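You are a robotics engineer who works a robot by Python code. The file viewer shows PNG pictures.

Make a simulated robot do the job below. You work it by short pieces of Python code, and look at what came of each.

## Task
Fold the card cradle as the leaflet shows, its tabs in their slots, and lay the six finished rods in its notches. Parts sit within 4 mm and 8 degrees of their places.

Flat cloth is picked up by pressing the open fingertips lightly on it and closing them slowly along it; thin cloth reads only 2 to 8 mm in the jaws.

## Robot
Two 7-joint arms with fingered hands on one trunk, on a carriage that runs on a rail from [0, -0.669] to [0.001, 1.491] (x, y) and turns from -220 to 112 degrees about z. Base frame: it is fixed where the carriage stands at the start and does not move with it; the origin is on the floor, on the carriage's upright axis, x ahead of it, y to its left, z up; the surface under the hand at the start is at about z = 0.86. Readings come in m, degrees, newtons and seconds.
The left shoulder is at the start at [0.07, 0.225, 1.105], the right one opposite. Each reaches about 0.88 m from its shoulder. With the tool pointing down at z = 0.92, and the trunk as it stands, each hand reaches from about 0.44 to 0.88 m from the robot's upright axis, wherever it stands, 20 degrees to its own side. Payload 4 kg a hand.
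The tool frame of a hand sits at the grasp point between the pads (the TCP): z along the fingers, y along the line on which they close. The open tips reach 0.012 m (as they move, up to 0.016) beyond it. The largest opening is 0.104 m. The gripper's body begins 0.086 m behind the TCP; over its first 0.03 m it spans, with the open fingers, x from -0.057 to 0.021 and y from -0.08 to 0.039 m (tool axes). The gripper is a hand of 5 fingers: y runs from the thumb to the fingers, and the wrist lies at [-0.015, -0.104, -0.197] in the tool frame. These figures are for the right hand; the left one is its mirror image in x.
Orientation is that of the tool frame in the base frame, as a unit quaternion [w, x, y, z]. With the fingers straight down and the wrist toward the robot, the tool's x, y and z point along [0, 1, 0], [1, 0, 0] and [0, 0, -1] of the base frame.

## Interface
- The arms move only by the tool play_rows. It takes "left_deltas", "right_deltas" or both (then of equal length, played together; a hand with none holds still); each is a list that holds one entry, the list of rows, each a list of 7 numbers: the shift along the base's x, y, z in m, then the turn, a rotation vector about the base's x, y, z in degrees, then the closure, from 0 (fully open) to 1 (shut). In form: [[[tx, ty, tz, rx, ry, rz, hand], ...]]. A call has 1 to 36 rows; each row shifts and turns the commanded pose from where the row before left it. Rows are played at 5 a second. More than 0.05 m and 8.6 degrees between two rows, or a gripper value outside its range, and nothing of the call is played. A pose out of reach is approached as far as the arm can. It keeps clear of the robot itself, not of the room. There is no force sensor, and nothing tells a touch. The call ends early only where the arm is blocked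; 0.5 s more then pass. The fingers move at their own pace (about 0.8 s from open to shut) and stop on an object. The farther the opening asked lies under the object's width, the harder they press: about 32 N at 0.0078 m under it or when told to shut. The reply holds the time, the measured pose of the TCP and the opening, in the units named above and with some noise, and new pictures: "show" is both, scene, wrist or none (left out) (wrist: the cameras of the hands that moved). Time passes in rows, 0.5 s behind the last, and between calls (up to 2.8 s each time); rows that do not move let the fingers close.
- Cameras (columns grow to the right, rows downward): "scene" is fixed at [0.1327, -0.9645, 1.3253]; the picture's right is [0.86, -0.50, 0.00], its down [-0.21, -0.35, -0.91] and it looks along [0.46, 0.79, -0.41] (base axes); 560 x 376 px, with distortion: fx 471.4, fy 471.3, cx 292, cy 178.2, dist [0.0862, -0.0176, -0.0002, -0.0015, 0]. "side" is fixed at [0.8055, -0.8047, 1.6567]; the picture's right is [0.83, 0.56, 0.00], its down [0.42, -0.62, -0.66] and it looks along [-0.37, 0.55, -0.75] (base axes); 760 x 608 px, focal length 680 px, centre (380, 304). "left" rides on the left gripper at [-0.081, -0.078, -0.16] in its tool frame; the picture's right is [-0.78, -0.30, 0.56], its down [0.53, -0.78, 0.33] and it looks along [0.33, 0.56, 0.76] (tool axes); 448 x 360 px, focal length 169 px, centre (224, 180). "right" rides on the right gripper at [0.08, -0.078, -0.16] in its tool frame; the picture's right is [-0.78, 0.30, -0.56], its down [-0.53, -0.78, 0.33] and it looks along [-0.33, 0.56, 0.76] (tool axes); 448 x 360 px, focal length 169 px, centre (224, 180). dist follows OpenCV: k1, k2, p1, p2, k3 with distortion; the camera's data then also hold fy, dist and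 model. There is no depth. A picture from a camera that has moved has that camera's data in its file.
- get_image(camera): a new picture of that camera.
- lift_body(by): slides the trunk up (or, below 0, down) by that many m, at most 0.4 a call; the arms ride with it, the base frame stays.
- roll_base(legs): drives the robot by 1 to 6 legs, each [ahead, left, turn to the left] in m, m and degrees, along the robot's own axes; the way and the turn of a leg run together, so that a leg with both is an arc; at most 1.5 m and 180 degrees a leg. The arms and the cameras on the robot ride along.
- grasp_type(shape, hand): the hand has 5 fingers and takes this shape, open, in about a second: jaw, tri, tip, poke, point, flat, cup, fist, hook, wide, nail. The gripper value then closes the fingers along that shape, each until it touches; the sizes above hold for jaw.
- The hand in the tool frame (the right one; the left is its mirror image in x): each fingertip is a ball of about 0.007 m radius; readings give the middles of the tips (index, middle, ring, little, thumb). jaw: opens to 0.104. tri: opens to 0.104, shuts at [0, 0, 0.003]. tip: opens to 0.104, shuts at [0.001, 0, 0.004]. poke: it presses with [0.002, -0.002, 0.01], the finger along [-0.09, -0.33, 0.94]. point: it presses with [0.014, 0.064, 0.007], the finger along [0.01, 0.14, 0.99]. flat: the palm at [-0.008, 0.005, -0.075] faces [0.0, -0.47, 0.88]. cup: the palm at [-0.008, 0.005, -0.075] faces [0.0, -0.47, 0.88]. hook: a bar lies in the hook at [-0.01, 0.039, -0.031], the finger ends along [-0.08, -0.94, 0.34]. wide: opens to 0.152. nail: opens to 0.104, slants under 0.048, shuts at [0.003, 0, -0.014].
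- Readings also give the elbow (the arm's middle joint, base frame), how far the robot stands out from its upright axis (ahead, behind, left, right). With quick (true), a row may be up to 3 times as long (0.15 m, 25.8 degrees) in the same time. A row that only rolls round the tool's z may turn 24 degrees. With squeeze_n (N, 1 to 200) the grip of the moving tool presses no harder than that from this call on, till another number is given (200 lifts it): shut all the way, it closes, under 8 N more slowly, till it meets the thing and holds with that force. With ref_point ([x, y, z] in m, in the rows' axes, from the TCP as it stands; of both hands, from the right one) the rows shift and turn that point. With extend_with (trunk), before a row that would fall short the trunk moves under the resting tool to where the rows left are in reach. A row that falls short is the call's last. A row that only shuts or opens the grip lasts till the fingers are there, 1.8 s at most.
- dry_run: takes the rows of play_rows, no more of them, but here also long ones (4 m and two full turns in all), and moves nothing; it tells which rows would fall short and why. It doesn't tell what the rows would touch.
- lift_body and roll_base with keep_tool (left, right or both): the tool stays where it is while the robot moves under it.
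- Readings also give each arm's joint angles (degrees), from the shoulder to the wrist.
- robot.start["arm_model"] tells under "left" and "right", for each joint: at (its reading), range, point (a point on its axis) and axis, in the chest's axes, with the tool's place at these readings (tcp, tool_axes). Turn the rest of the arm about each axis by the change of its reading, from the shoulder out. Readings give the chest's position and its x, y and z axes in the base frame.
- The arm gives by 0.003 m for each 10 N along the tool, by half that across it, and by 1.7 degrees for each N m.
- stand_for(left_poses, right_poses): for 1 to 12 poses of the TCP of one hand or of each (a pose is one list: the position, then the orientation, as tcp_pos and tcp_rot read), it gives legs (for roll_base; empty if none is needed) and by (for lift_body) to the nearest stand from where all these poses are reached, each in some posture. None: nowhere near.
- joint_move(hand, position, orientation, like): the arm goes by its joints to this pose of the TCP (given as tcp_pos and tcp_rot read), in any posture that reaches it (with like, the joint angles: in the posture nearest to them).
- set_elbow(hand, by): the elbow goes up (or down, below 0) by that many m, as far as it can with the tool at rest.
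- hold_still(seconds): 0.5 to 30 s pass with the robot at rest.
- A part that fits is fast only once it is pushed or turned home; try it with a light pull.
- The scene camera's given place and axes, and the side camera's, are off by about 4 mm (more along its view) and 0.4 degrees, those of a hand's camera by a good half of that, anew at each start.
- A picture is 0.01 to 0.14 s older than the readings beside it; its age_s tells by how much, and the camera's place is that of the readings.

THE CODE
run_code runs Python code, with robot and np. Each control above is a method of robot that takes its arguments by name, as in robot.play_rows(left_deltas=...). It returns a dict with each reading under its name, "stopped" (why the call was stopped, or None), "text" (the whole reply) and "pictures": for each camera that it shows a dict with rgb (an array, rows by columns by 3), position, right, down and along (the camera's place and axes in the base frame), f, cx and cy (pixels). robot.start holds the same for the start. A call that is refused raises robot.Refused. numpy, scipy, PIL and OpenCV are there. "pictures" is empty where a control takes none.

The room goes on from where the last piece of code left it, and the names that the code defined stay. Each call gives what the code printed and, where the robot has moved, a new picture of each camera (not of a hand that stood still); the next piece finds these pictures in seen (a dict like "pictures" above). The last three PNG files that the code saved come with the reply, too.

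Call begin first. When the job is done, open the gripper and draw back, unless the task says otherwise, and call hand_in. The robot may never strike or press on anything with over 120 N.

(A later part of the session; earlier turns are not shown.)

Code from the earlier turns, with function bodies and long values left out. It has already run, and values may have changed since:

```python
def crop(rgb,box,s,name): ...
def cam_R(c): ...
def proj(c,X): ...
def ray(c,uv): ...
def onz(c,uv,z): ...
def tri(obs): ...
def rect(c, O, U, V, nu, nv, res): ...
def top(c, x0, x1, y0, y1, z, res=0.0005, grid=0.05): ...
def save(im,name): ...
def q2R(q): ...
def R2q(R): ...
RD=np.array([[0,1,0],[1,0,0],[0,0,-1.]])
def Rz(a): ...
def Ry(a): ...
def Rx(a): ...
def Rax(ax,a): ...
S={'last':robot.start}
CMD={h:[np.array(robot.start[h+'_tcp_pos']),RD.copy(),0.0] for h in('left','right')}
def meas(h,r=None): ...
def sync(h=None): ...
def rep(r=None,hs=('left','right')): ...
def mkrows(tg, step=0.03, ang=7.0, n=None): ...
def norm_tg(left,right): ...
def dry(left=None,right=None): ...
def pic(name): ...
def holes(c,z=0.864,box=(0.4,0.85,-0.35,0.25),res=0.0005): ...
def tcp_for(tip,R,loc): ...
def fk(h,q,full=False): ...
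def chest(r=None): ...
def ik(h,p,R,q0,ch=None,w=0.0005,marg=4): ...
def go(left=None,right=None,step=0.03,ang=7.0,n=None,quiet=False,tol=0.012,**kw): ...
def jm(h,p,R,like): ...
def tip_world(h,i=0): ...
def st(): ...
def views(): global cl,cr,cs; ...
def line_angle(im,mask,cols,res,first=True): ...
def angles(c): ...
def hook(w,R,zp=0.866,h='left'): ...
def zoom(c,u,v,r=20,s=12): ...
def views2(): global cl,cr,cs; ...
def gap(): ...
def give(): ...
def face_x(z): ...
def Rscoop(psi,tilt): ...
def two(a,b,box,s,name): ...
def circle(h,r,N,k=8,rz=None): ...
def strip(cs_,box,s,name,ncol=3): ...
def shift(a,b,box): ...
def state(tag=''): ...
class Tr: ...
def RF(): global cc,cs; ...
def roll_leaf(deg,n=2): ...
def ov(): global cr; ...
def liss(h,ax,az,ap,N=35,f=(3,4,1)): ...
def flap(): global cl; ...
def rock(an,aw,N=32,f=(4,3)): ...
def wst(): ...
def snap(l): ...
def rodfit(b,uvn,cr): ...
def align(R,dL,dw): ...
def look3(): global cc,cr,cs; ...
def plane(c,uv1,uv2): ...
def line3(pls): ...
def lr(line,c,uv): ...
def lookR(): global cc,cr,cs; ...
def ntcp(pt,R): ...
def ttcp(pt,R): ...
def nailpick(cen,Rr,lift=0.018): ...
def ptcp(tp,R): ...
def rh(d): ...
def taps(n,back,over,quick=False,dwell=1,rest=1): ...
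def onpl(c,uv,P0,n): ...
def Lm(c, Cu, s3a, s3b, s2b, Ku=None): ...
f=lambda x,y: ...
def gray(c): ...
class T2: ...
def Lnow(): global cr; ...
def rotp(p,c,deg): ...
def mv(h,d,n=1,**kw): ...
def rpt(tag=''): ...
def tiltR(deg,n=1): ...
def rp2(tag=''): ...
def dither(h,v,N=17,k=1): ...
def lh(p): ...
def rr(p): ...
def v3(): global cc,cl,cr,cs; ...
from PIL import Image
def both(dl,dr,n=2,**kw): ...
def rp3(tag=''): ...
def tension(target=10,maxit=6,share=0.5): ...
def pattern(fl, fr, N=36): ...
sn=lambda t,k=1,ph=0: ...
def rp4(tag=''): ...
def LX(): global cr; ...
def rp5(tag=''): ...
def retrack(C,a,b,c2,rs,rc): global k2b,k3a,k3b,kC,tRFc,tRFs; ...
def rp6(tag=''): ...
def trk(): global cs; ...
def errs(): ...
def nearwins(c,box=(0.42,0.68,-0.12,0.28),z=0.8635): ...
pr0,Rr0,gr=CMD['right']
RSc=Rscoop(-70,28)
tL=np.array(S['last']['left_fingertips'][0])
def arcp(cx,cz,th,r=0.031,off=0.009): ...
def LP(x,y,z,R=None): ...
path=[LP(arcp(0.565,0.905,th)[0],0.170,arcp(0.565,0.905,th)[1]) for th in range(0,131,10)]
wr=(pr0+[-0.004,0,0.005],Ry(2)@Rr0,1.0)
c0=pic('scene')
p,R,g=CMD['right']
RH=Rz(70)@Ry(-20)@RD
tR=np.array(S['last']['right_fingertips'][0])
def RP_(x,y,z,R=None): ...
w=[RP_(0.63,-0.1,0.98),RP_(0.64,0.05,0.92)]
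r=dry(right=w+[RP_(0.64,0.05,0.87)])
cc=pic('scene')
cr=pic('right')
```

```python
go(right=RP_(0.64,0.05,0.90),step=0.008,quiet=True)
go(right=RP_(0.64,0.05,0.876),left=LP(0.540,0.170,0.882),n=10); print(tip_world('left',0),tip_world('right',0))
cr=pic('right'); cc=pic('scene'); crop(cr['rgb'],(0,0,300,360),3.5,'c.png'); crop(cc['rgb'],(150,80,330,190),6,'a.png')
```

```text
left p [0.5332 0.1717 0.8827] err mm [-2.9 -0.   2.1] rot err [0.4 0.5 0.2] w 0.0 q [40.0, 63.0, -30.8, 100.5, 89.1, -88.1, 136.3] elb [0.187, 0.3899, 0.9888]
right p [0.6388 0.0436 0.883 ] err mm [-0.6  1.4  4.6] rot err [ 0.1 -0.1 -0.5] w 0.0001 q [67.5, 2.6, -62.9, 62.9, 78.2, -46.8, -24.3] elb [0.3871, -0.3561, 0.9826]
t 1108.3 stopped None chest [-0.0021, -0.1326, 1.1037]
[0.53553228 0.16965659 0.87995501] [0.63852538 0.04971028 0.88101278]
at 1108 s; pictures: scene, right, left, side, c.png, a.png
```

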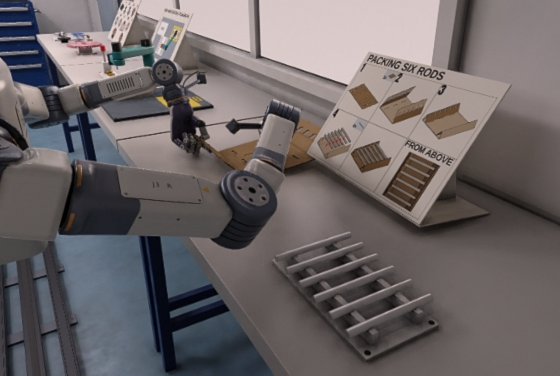

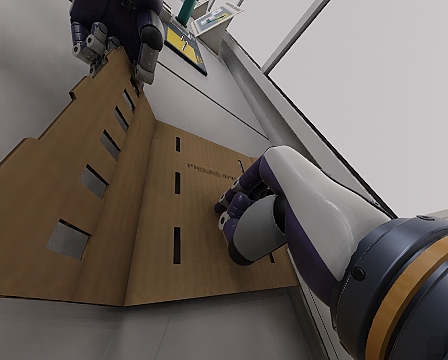

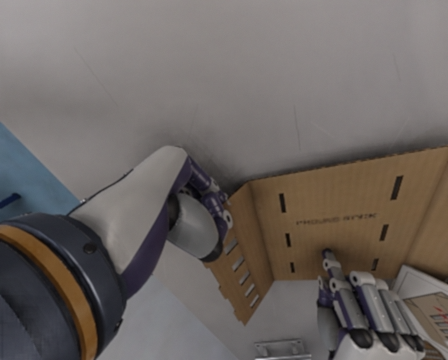

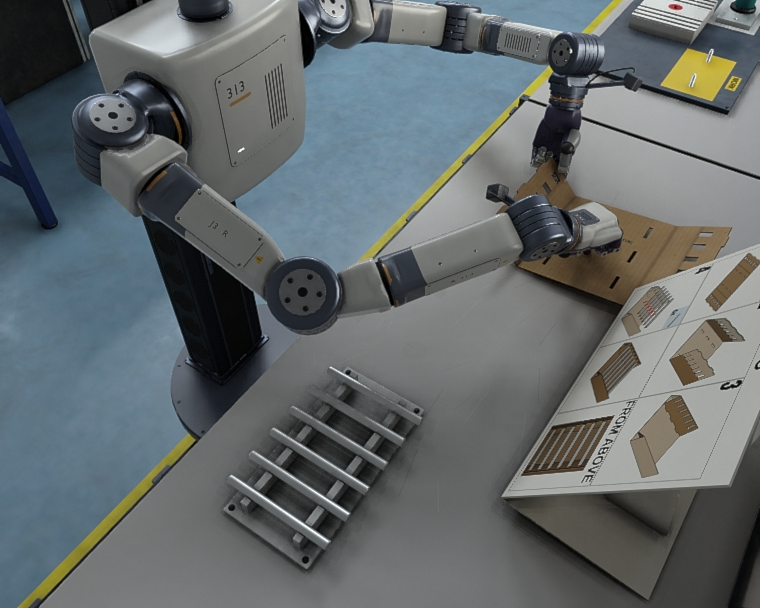

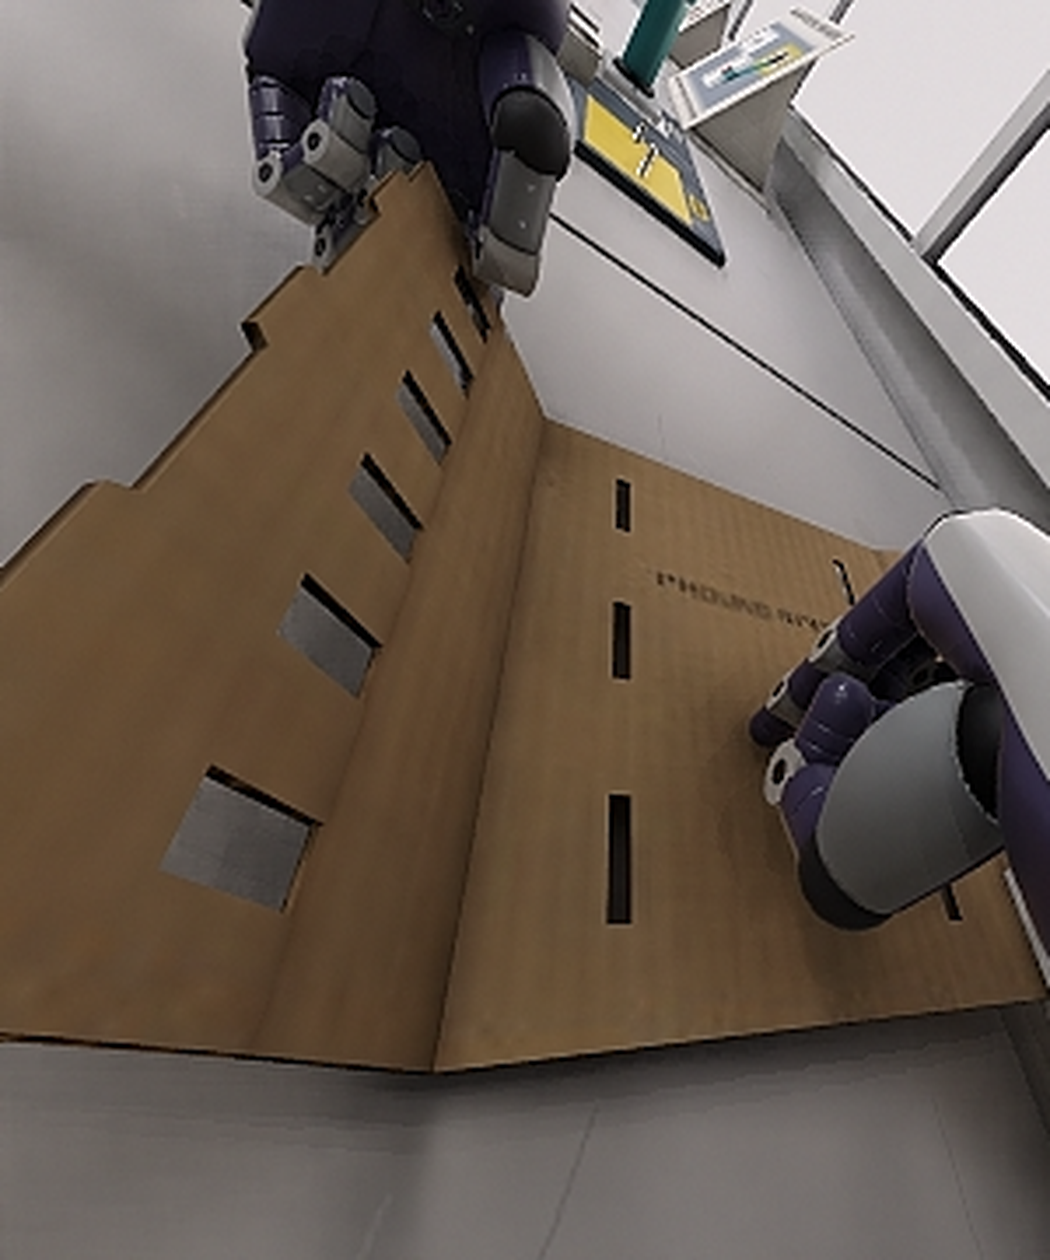

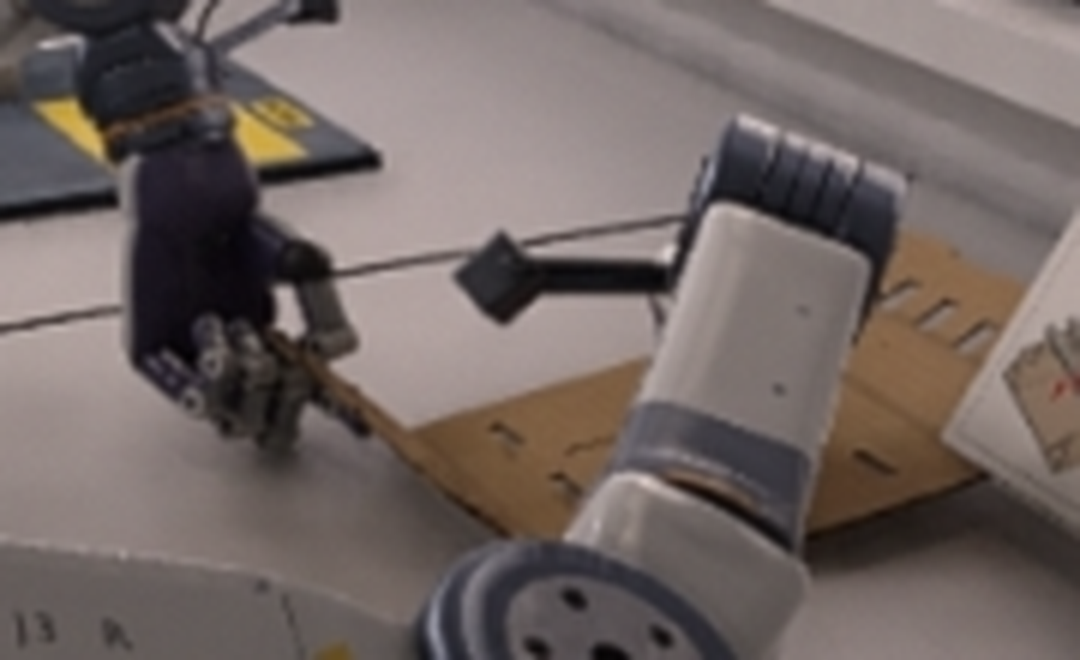

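```python
def LA(th,cx=0.558,cz=0.8635,y=0.172,r=0.028): 
    x,z=arcp(cx,cz,th,r=r); return LP(x,y,z)
ims=[]
for ths in ([60,70,80],[90,100],[110,120]):
    go(left=[LA(t) for t in ths],step=0.004,quiet=True); print(ths[-1],errs(),np.round(tip_world('left',0),4)); ims.append(pic('right'))
go(left=[LA(t) for t in (110,95,80,70)],step=0.005,quiet=True); print(errs()); ims.append(pic('right'))
strip(ims,(0,20,260,340),2,'c.png',4)
cc=pic('scene'); crop(cc['rgb'],(150,80,330,190),6,'a.png')
```

```text
80 [array([ 0.1,  0.3, -1.2]), array([0.7, 2.1, 2.8])] [0.5428 0.1726 0.8823]
100 [array([-0.1,  0.4, -0.7]), array([0.9, 1.6, 2.8])] [0.5532 0.1728 0.8847]
120 [array([-0.9, -0.5, -0.7]), array([1.8, 3.5, 2.5])] [0.5623 0.1724 0.8854]
[array([ 1.3, -1. ,  1.3]), array([0.1, 2.4, 0.6])]
at 1115 s; pictures: scene, right, left, side, a.png
```

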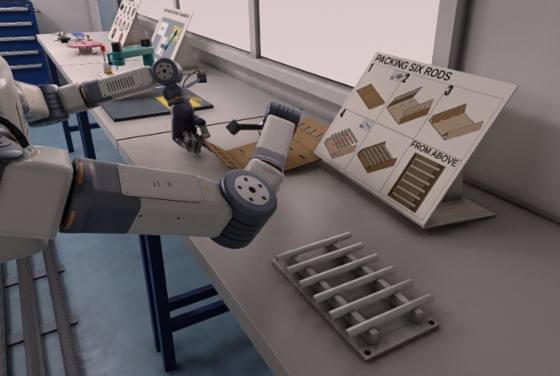

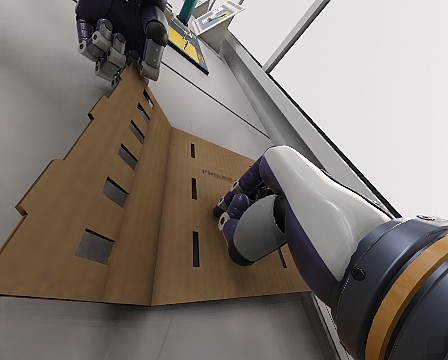

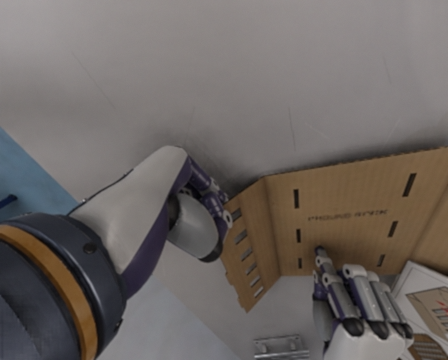

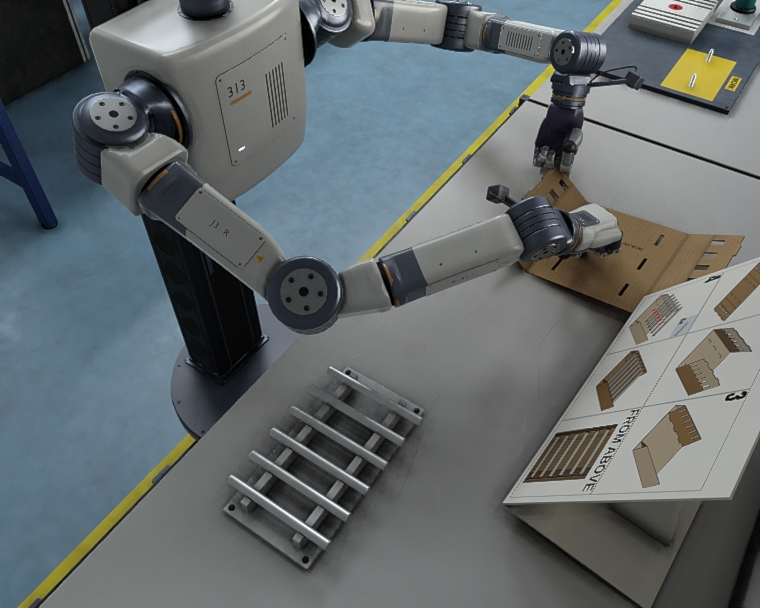

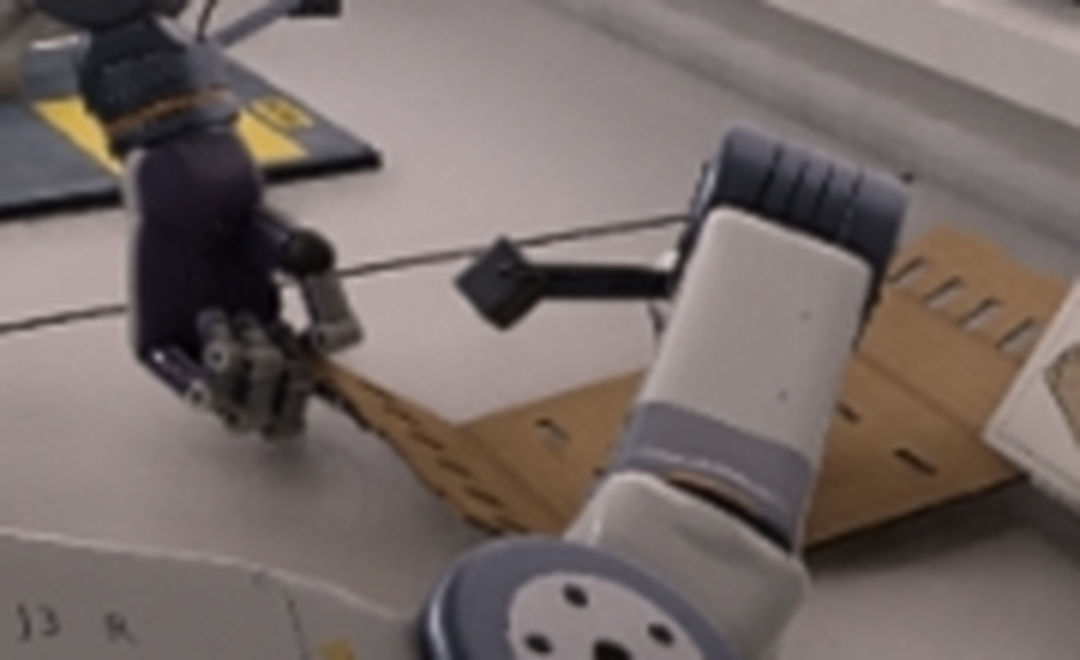

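```python
save(np.hstack([np.array(Image.fromarray(c['rgb']).crop((0,20,260,340)).resize((390,480),Image.LANCZOS)) for c in ims]),'b.png')
```

```text
at 1115 s; pictures: b.png
```

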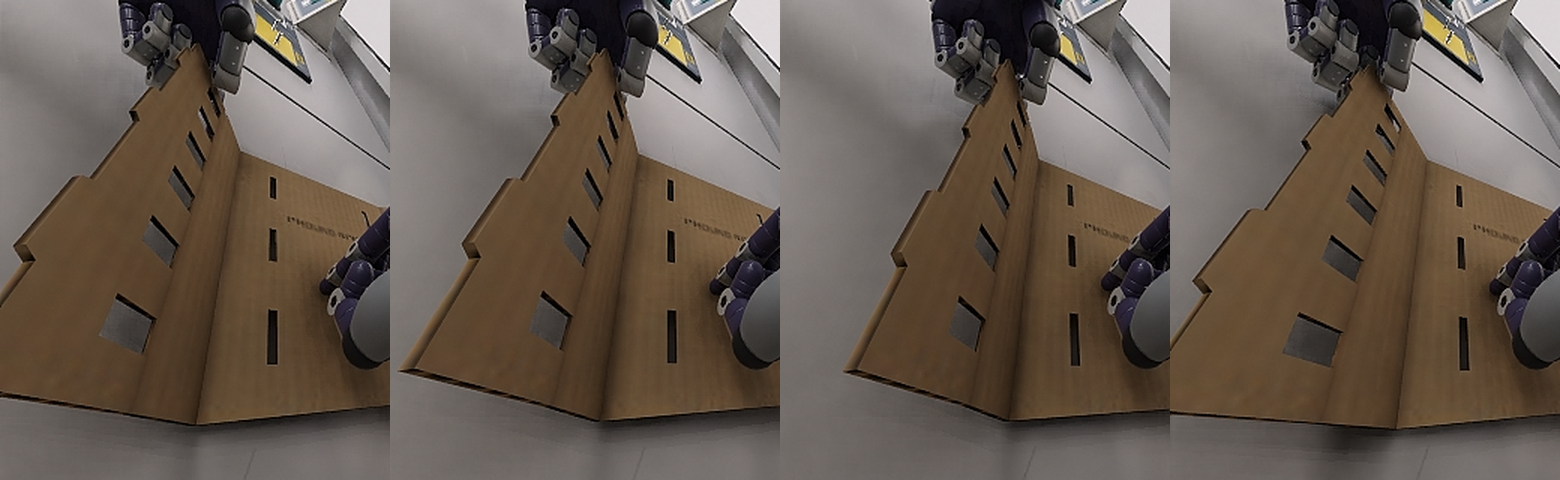

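```python
go(right=[RP_(0.64,0.05,0.893),RP_(0.672,0.07,0.897)],step=0.008,quiet=True)
go(right=RP_(0.672,0.07,0.8745),step=0.004); print(tip_world('right',0))
cr=pic('right'); cl=pic('left'); cs=pic('side')
save(np.hstack([zoom(cr,150,130,40,8),zoom(cl,262,180,40,8)]),'a.png')
```

```text
right p [0.6722 0.0654 0.8832] err mm [0.8 3.2 6.3] rot err [ 0.2 -0.1 -0.5] w 0.0001 q [75.8, -3.0, -74.4, 47.0, 97.7, -40.4, -35.2] elb [0.4016, -0.3218, 1.0299]
t 1118.9 stopped None chest [-0.0007, -0.1317, 1.1053]
[0.67247328 0.0698534  0.88029784]
at 1119 s; pictures: scene, right, side, a.png
```

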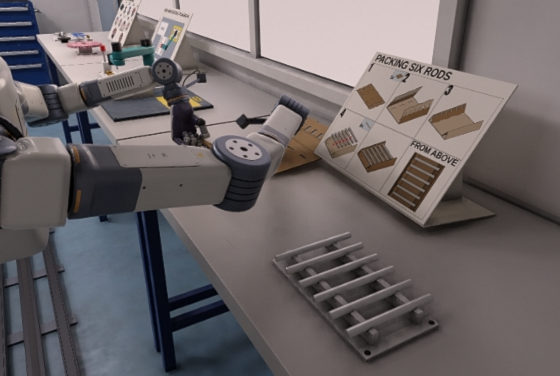

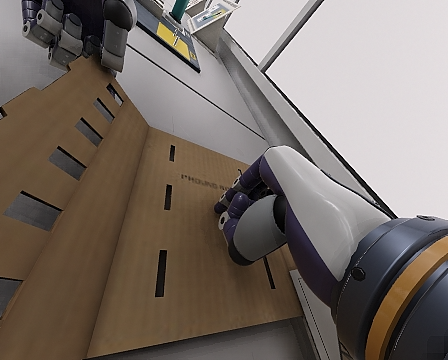

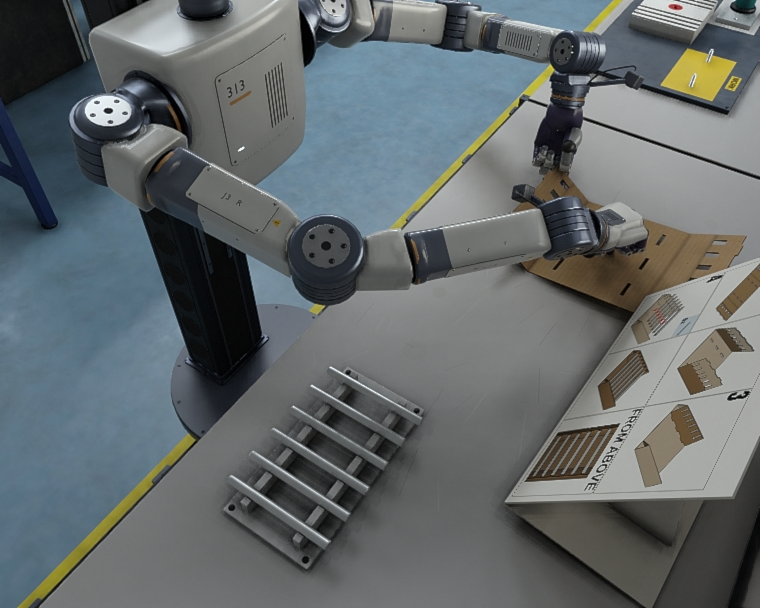

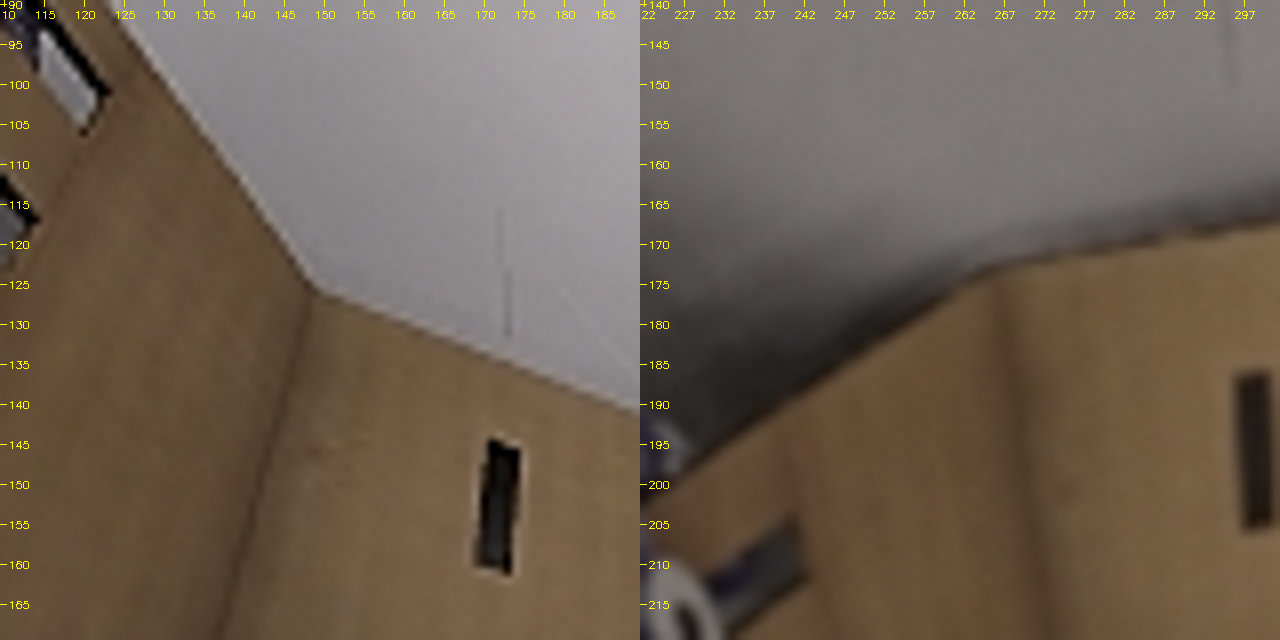

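```python
NL,e=tri([(cr,(148.7,125.5)),(cl,(266,173))]); print(NL,e)
cx=NL[0]; yy=NL[1]-0.009
ims=[]
for ths in ([35,50,65,80],[95,110],[120,130]):
    go(left=[LA(t,cx=cx,cz=0.866,y=yy,r=0.034) for t in ths],step=0.005,quiet=True); print(ths[-1],errs(),np.round(tip_world('left',0),4)); ims.append(pic('right'))
go(left=[LA(t,cx=cx,cz=0.866,y=yy,r=0.034) for t in (110,95,80,70)],step=0.006,quiet=True); print(errs()); ims.append(pic('right'))
strip(ims,(0,0,280,360),1.4,'b.png',4)
cc=pic('scene'); crop(cc['rgb'],(150,80,330,190),6,'a.png')
```

```text
[0.58819779 0.19350679 0.86394391] [array([1. , 0.4]), array([-1.2,  0.2])]
80 [array([-2. ,  0.1, -1.7]), array([0.3, 4.9, 6.3])] [0.5703 0.1841 0.8935]
110 [array([ 0.6, -1. , -0.4]), array([-0.6,  2.1,  4.1])] [0.5902 0.1835 0.8992]
130 [array([-1.5, -0.4,  2. ]), array([-0.6,  1.8,  4.2])] [0.6005 0.1835 0.8979]
[array([1.1, 0.7, 0.8]), array([-0.4,  2.4,  4.2])]
at 1127 s; pictures: scene, left, side, b.png, a.png
```

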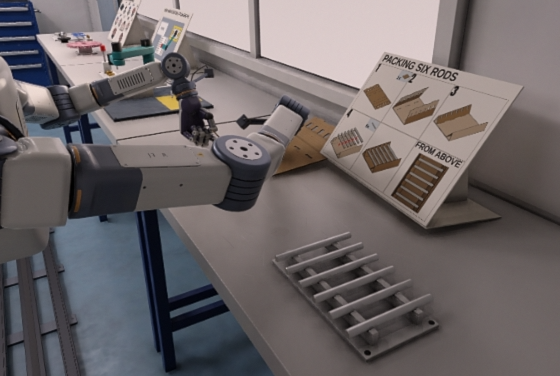

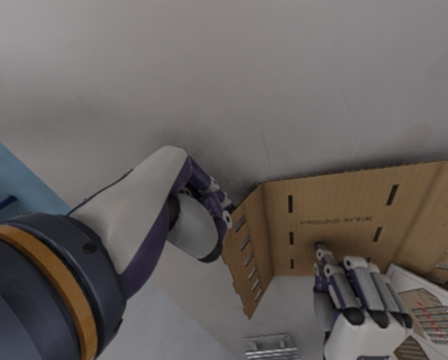

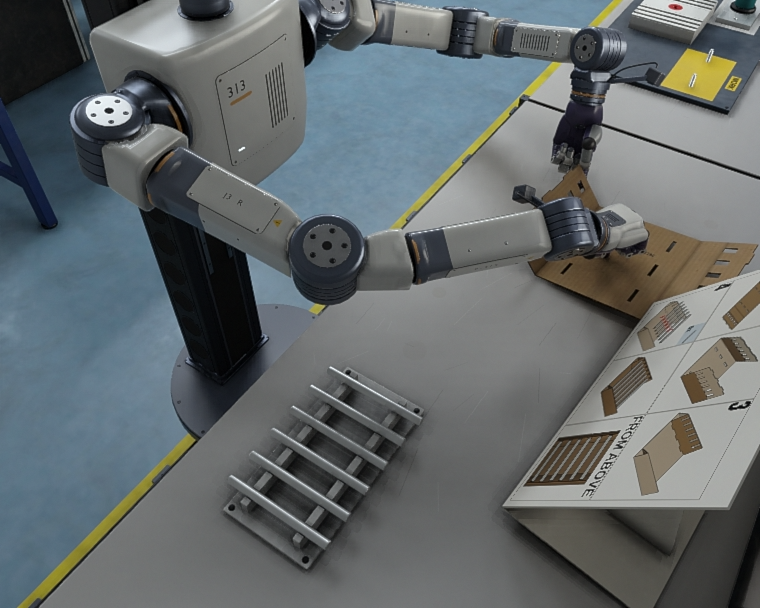

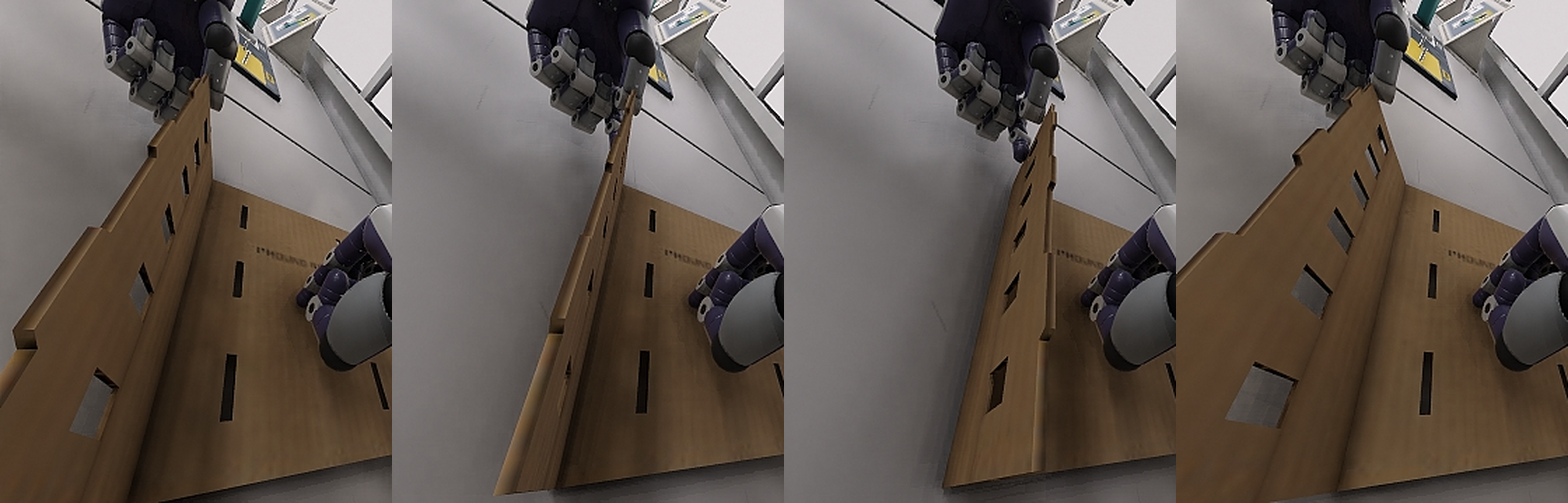

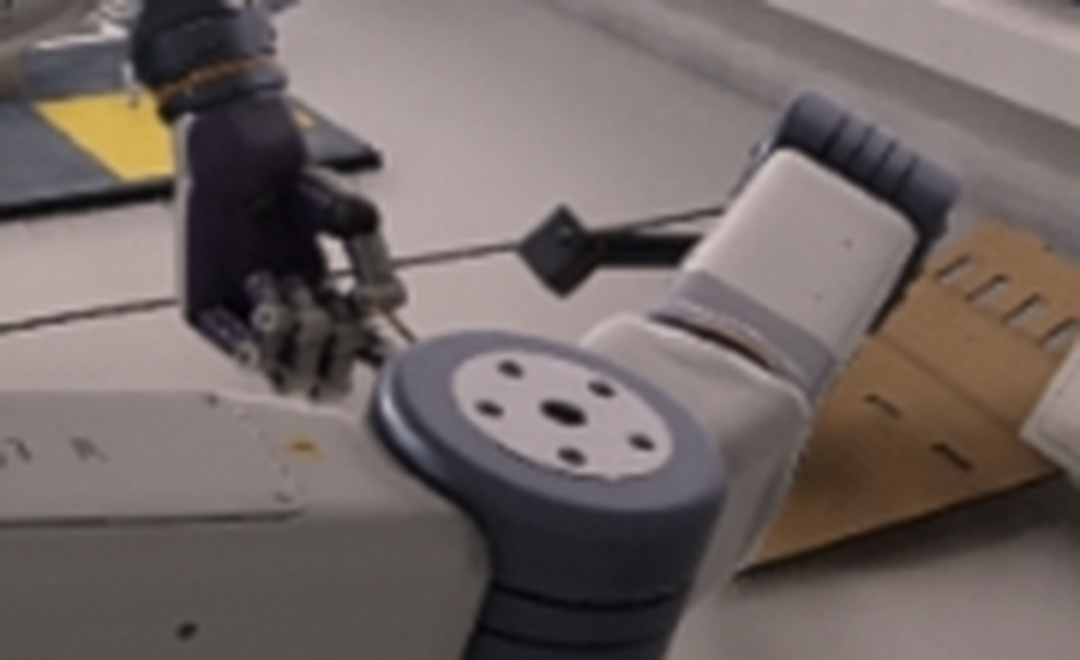

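```python
mv('left',[-0.015,0.004,-0.004],n=3); mv('left',[-0.01,0.035,0.0],n=4)
go(right=[RP_(0.672,0.07,0.92),RP_(0.66,-0.05,0.99),RP_(0.55,-0.22,1.0)],step=0.02,quiet=True)
cr=pic('right'); cl=pic('left'); cs=pic('side'); cc=pic('scene')
crop(cs['rgb'],(490,140,760,340),5,'a.png'); crop(cc['rgb'],(180,100,360,190),7,'b.png')
Image.fromarray(cr['rgb']).resize((1344,1080),Image.LANCZOS).save('c.png')
```

```text
at 1135 s; pictures: scene, right, left, side, a.png, b.png, c.png
```

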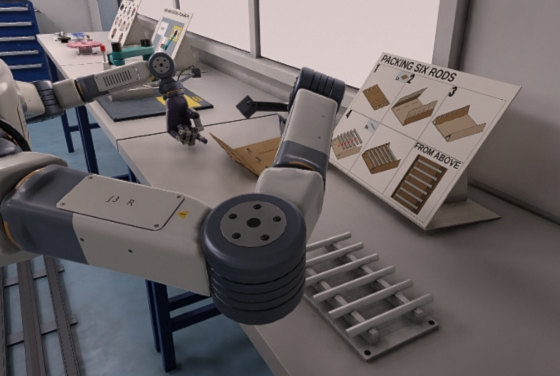

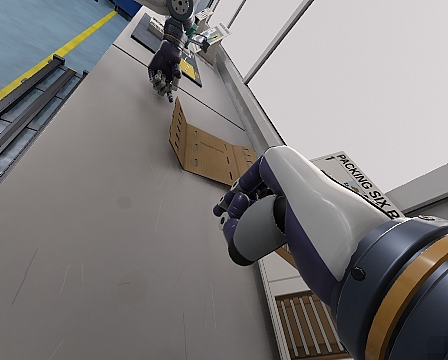

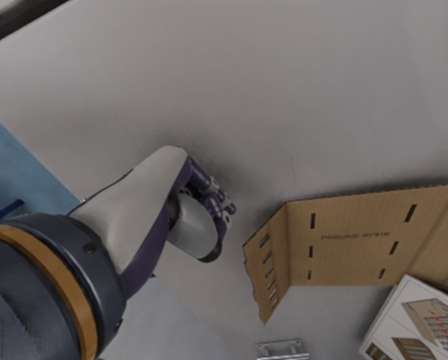

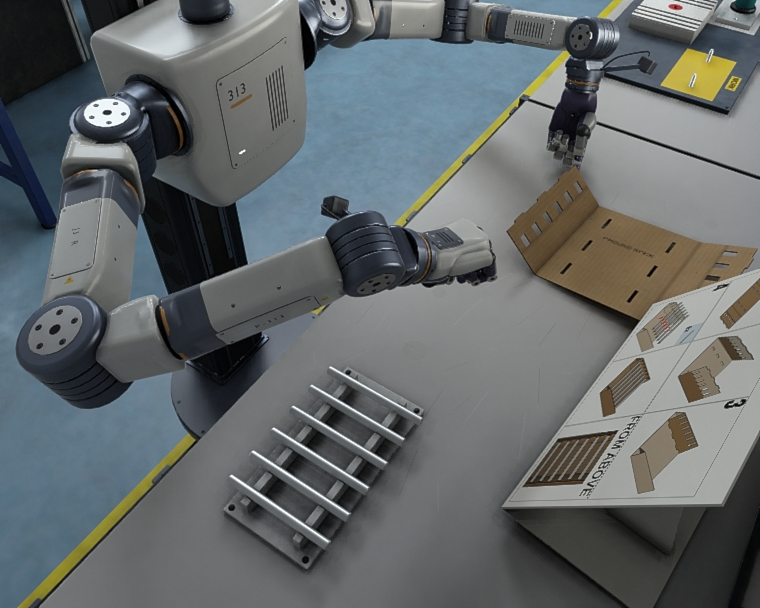

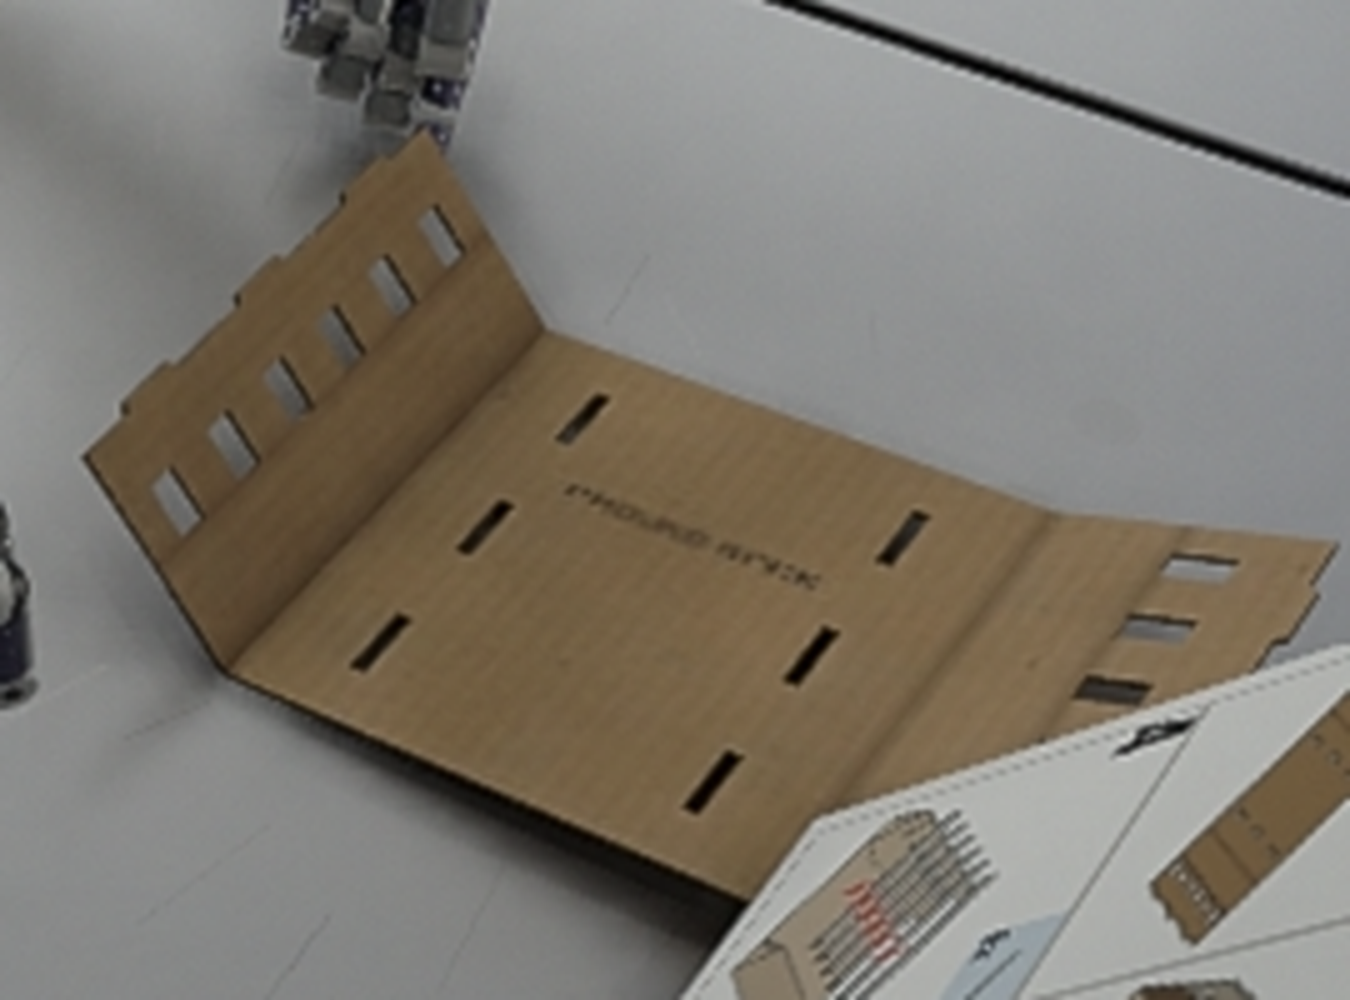

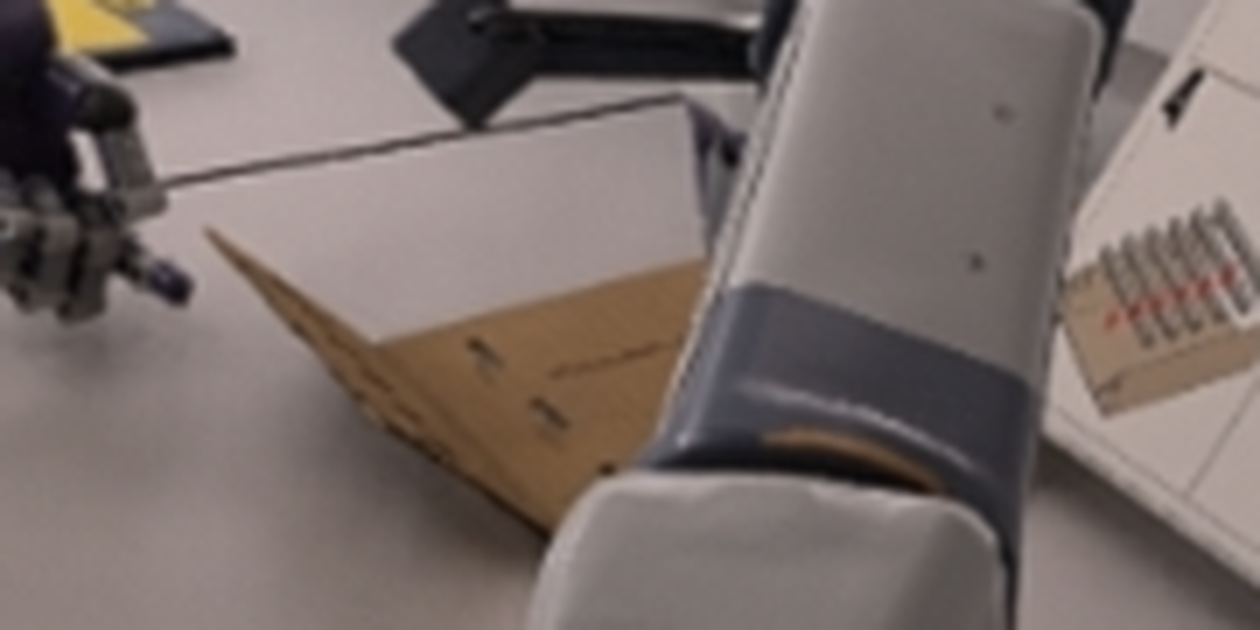

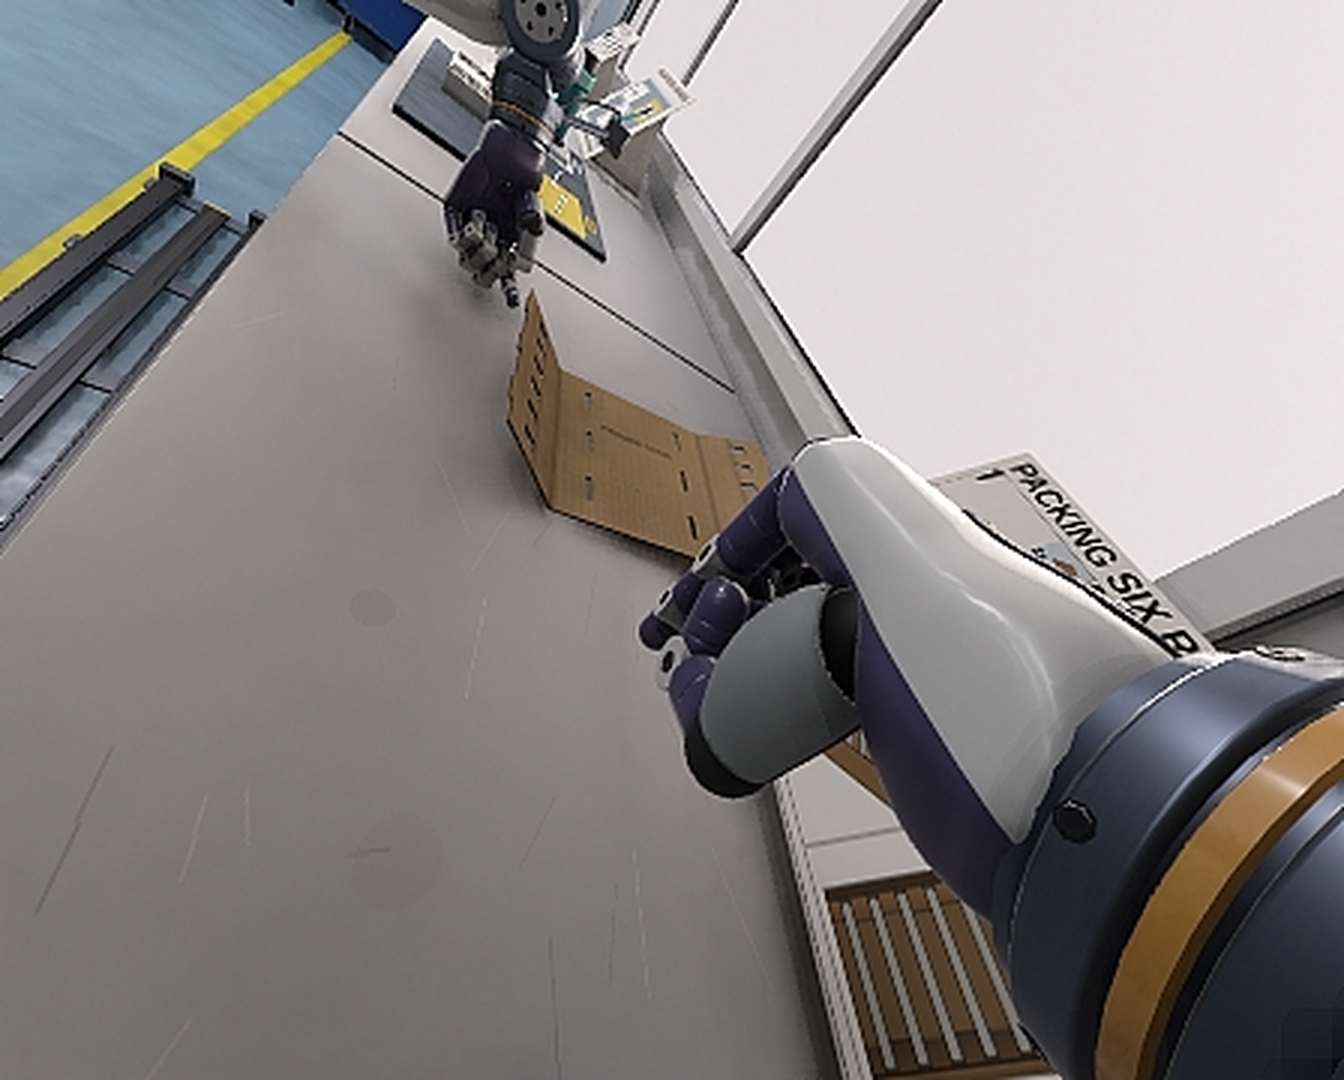

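```python
G={}
for n,obs in [('FL',[(cs,(575,166.2)),(cr,(177,96.5)),(cl,(242.5,246))]),('FR',[(cs,(507,231.5)),(cr,(168.5,140)),(cl,(265,324))]),('NL',[(cs,(599,206)),(cr,(186.5,123)),(cl,(285,201.5))]),('NR',[(cs,(535.8,274)),(cr,(183.5,169))]),('EL',[(cs,(701,242.5)),(cr,(231.5,144.5))]),('C',[(cs,(653.5,303.5)),(cl,(407.5,274.5))]),('RF',[(cs,(503,507)),(cc,(426,229))]),('TR',[(cs,(722,505)),(cc,(522,86))]),('TL',[(cr,(343,150.7)),(cc,(382,52))]),('footR',[(cs,(654,607)),(cc,(501,217.5))])]:
    X,e=tri(obs); G[n]=X; print(n,np.round(X,4),np.round(e,1).tolist())
fd=(G['FR']-G['NR']); print(np.linalg.norm(fd),np.degrees(np.arcsin(fd[2]/np.linalg.norm(fd))))
```

```text
FL [0.5467 0.1988 0.9179] [[0.1, -0.5], [0.3, 0.6], [-1.0, 0.3]]
FR [ 0.5247 -0.0201  0.9169] [[0.5, -0.2], [0.6, 0.7], [-1.2, 0.2]]
NL [0.6089 0.1922 0.8608] [[0.3, -0.5], [-0.1, 0.3], [-0.2, 0.2]]
NR [ 0.5879 -0.0264  0.8613] [[0.1, -0.4], [-0.1, 0.3]]
EL [0.7887 0.1739 0.8807] [[0.1, -0.6], [-0.0, 0.3]]
C [ 0.7699 -0.0048  0.8827] [[0.6, -0.0], [-0.7, 0.0]]
RF [ 0.7298 -0.427   0.8803] [[-0.2, 2.2], [-1.2, -0.9]]
TR [ 0.9023 -0.4436  1.1271] [[0.0, 0.6], [-0.2, -0.1]]
TL [ 0.9367 -0.027   1.1278] [[-0.4, 0.7], [-0.3, -0.8]]
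footR [ 0.9243 -0.4336  0.858 ] [[-0.4, 7.8], [-3.7, -2.4]]
0.08438050809878651 41.17396852556624
at 1135 s; pictures: none, as the robot has not moved
```

```python
go(left=(CMD['left'][0]+[0,0.02,0.08],RSc,0),quiet=True)
r=robot.roll_base(legs=[[0,0.13,0]]); S['last']=r; sync('left'); sync('right'); rep()
def flapR(delta,phi,yaw=0):
    u=Rz(yaw)@np.array([1.,0,0]); v=Rz(yaw)@np.array([0,1.,0]); z=np.array([0,0,1.]); d=np.radians(delta); f=np.radians(phi)
    a=np.cos(d)*u-np.sin(d)*z; n=np.sin(d)*u+np.cos(d)*z; tz=np.cos(f)*a+np.sin(f)*v
    return np.c_[np.cross(n,tz),n,tz],a,n,v
R0,a0,n0,v0=flapR(41,45,-5.5)
PG=G['FR']+0.016*a0+0.033*v0-0.001*n0; print(PG)
RG0=flapR(55,45,-5.5)[0]
q=ik('right',PG,RG0,S['last']['right_joint angles']); print(q)
def m1pose(Xa,gam,delta,y=0.0,za=0.864,yaw=0,r=0.069,dR=10):
    g=np.radians(gam); d=np.radians(delta)
    return np.array([Xa-0.181*np.cos(g)-r*np.cos(d),y,za+0.181*np.sin(g)+r*np.sin(d)]),flapR(delta+dR,45,yaw)[0],1.0
for gam,delta in [(0,55),(20,70),(45,90),(70,105),(90,110)]:
    p,R,_=m1pose(0.815,gam,delta); q=ik('right',p,R,q[0]); print(gam,np.round(p,3),q)
```

```text
left p [0.5413 0.3774 0.9698] err mm [0. 0. 0.] rot err [0. 0. 0.] w 0.0 q [51.0, 66.3, -27.6, 90.3, 95.3, -100.3, 128.8] elb [0.1964, 0.5333, 1.0225]
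right p [ 0.5499 -0.0947  1.0013] err mm [0. 0. 0.] rot err [0. 0. 0.] w 0.0001 q [81.2, 51.9, -69.6, 103.4, 108.6, -50.8, -24.4] elb [0.2933, -0.4823, 1.0744]
t 1138.3 stopped None chest [0.0002, 0.0008, 1.1011]
[0.53918213 0.01169377 0.90564946]
(array([ 63.7,  41.8, -90.7, 123.7, 158.9,  53.5, -54.1]), np.float64(0.0), np.float64(0.0), array([ 0.309, -0.436,  0.983]))
0 [0.594 0.    0.921] (array([ 109.4,   31.3, -134.8,  113.1,  160. ,   40.6,   -7.1]), np.float64(0.0), np.float64(0.0), array([ 0.355, -0.389,  1.188]))
20 [0.621 0.    0.991] (array([ 127.1,   24.6, -143. ,  103.7,  160. ,   14.2,   19.3]), np.float64(2.4), np.float64(3.0), array([ 0.33 , -0.355,  1.278]))
45 [0.687 0.    1.061] (array([ 126.8,   17.2, -137.6,   73.9,  160. ,  -27.3,   36.1]), np.float64(0.0), np.float64(0.0), array([ 0.342, -0.312,  1.287]))
70 [0.771 0.    1.101] (array([ 105.5,   -3.6, -125.8,    7. ,  159.5,  -73. ,   33.4]), np.float64(10.2), np.float64(3.3), array([ 0.399, -0.187,  1.181]))
90 [0.839 0.    1.11 ] (array([ 104.6,   -3.3, -125.9,    7. ,  159. ,  -65.2,   37.2]), np.float64(48.0), np.float64(14.8), array([ 0.4  , -0.189,  1.175]))
at 1138 s; pictures: scene, right, left, side
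```

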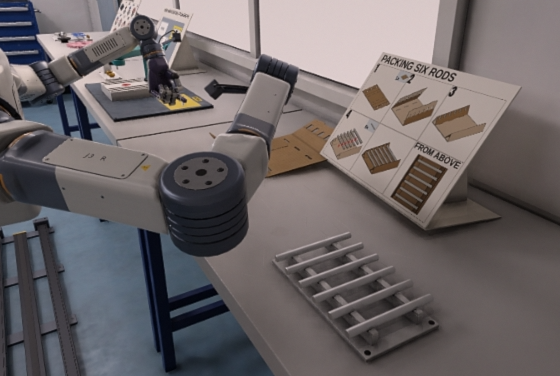

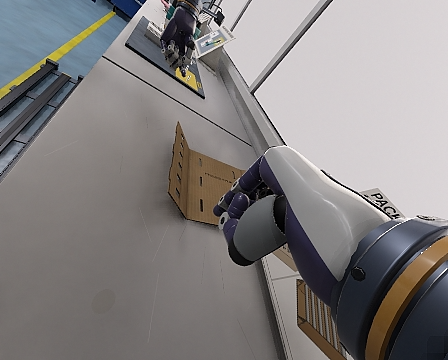

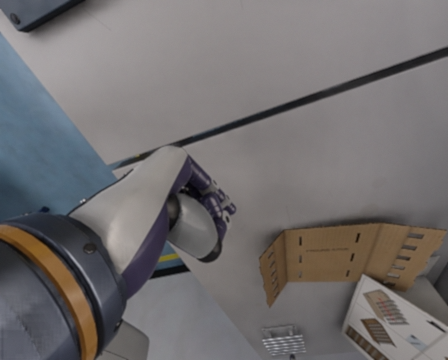

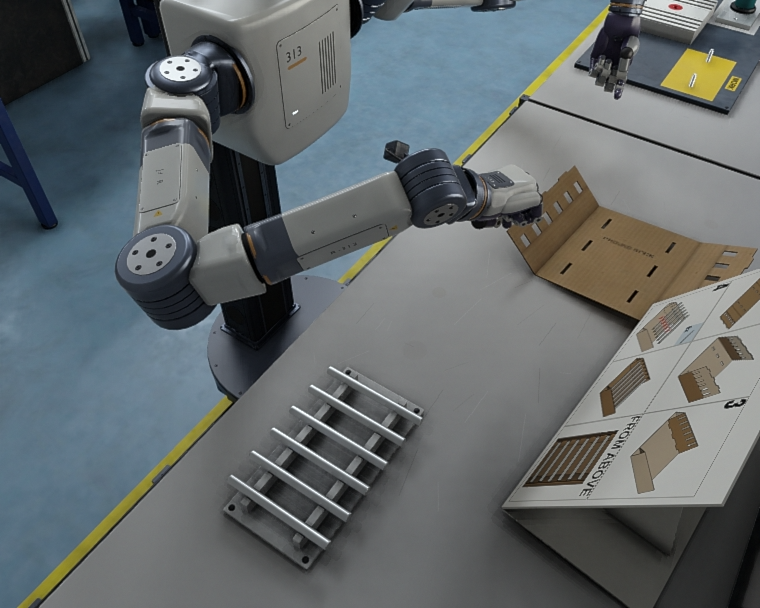

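```python
def ikb(h,p,R,starts=([70,20,-60,80,40,-60,30],[60,40,-50,100,70,-40,20],[50,40,-40,110,0,-20,60],[50,50,-50,110,90,20,-30],[80,30,-60,50,100,-60,30])):
    out=[ik(h,p,R,q0) for q0 in starts]; out.sort(key=lambda o:round(o[1]+o[2],1)); return out[0]
print(ikb('right',PG,RG0))
for gam,delta in [(0,55),(20,70),(45,85),(70,90),(85,90)]:
    p,R,_=m1pose(0.815,gam,delta,dR=5); q=ikb('right',p,R); print(gam,np.round(p,3),q)
pre=PG-0.05*RG0[:,2]
r=dry(right=[(pre+[0,-0.02,0.05],RG0,0),(pre,RG0,0),(PG,RG0,0)]+[m1pose(0.815,g,d,dR=5) for g,d in [(0,55),(20,70),(45,85),(70,90),(85,90)]])
```

```text
(array([ 13.1,  15.1, -31.3, 123.7,   3.7, -43.8,  52.4]), np.float64(0.0), np.float64(0.0), array([ 0.162, -0.303,  0.783]))
0 [0.594 0.    0.921] (array([ 28.5,  23. , -33.9, 113.4,  23. , -42.8,  53.3]), np.float64(0.0), np.float64(0.0), array([ 0.236, -0.348,  0.831]))
20 [0.621 0.    0.991] (array([ 50.3,  25.8, -39.4, 107.3,  40.4, -60. ,  64.4]), np.float64(0.0), np.float64(0.0), array([ 0.32 , -0.361,  0.914]))
45 [0.681 0.    1.061] (array([ 70.6,  19.7, -41.4,  83.4,  59.1, -70.8,  61.3]), np.float64(0.0), np.float64(0.0), array([ 0.381, -0.327,  1.008]))
70 [0.753 0.    1.103] (array([ 84. ,   9.2, -39.6,  51.9,  64.6, -72. ,  47.4]), np.float64(0.0), np.float64(0.0), array([ 0.407, -0.266,  1.082]))
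85 [0.799 0.    1.113] (array([ 96. ,  -1.4, -35.6,  18.2,  66.5, -66.3,  29.3]), np.float64(0.0), np.float64(0.0), array([ 0.406, -0.205,  1.153]))
every row is in reach
right fingertips at the last pose, as now bent (base frame): [[0.799, 0.001, 1.113], [0.797, -0.042, 1.141], [0.794, -0.059, 1.135], [0.792, -0.072, 1.132], [0.799, -0.027, 1.147]]
at 1138 s; pictures: scene, side
```

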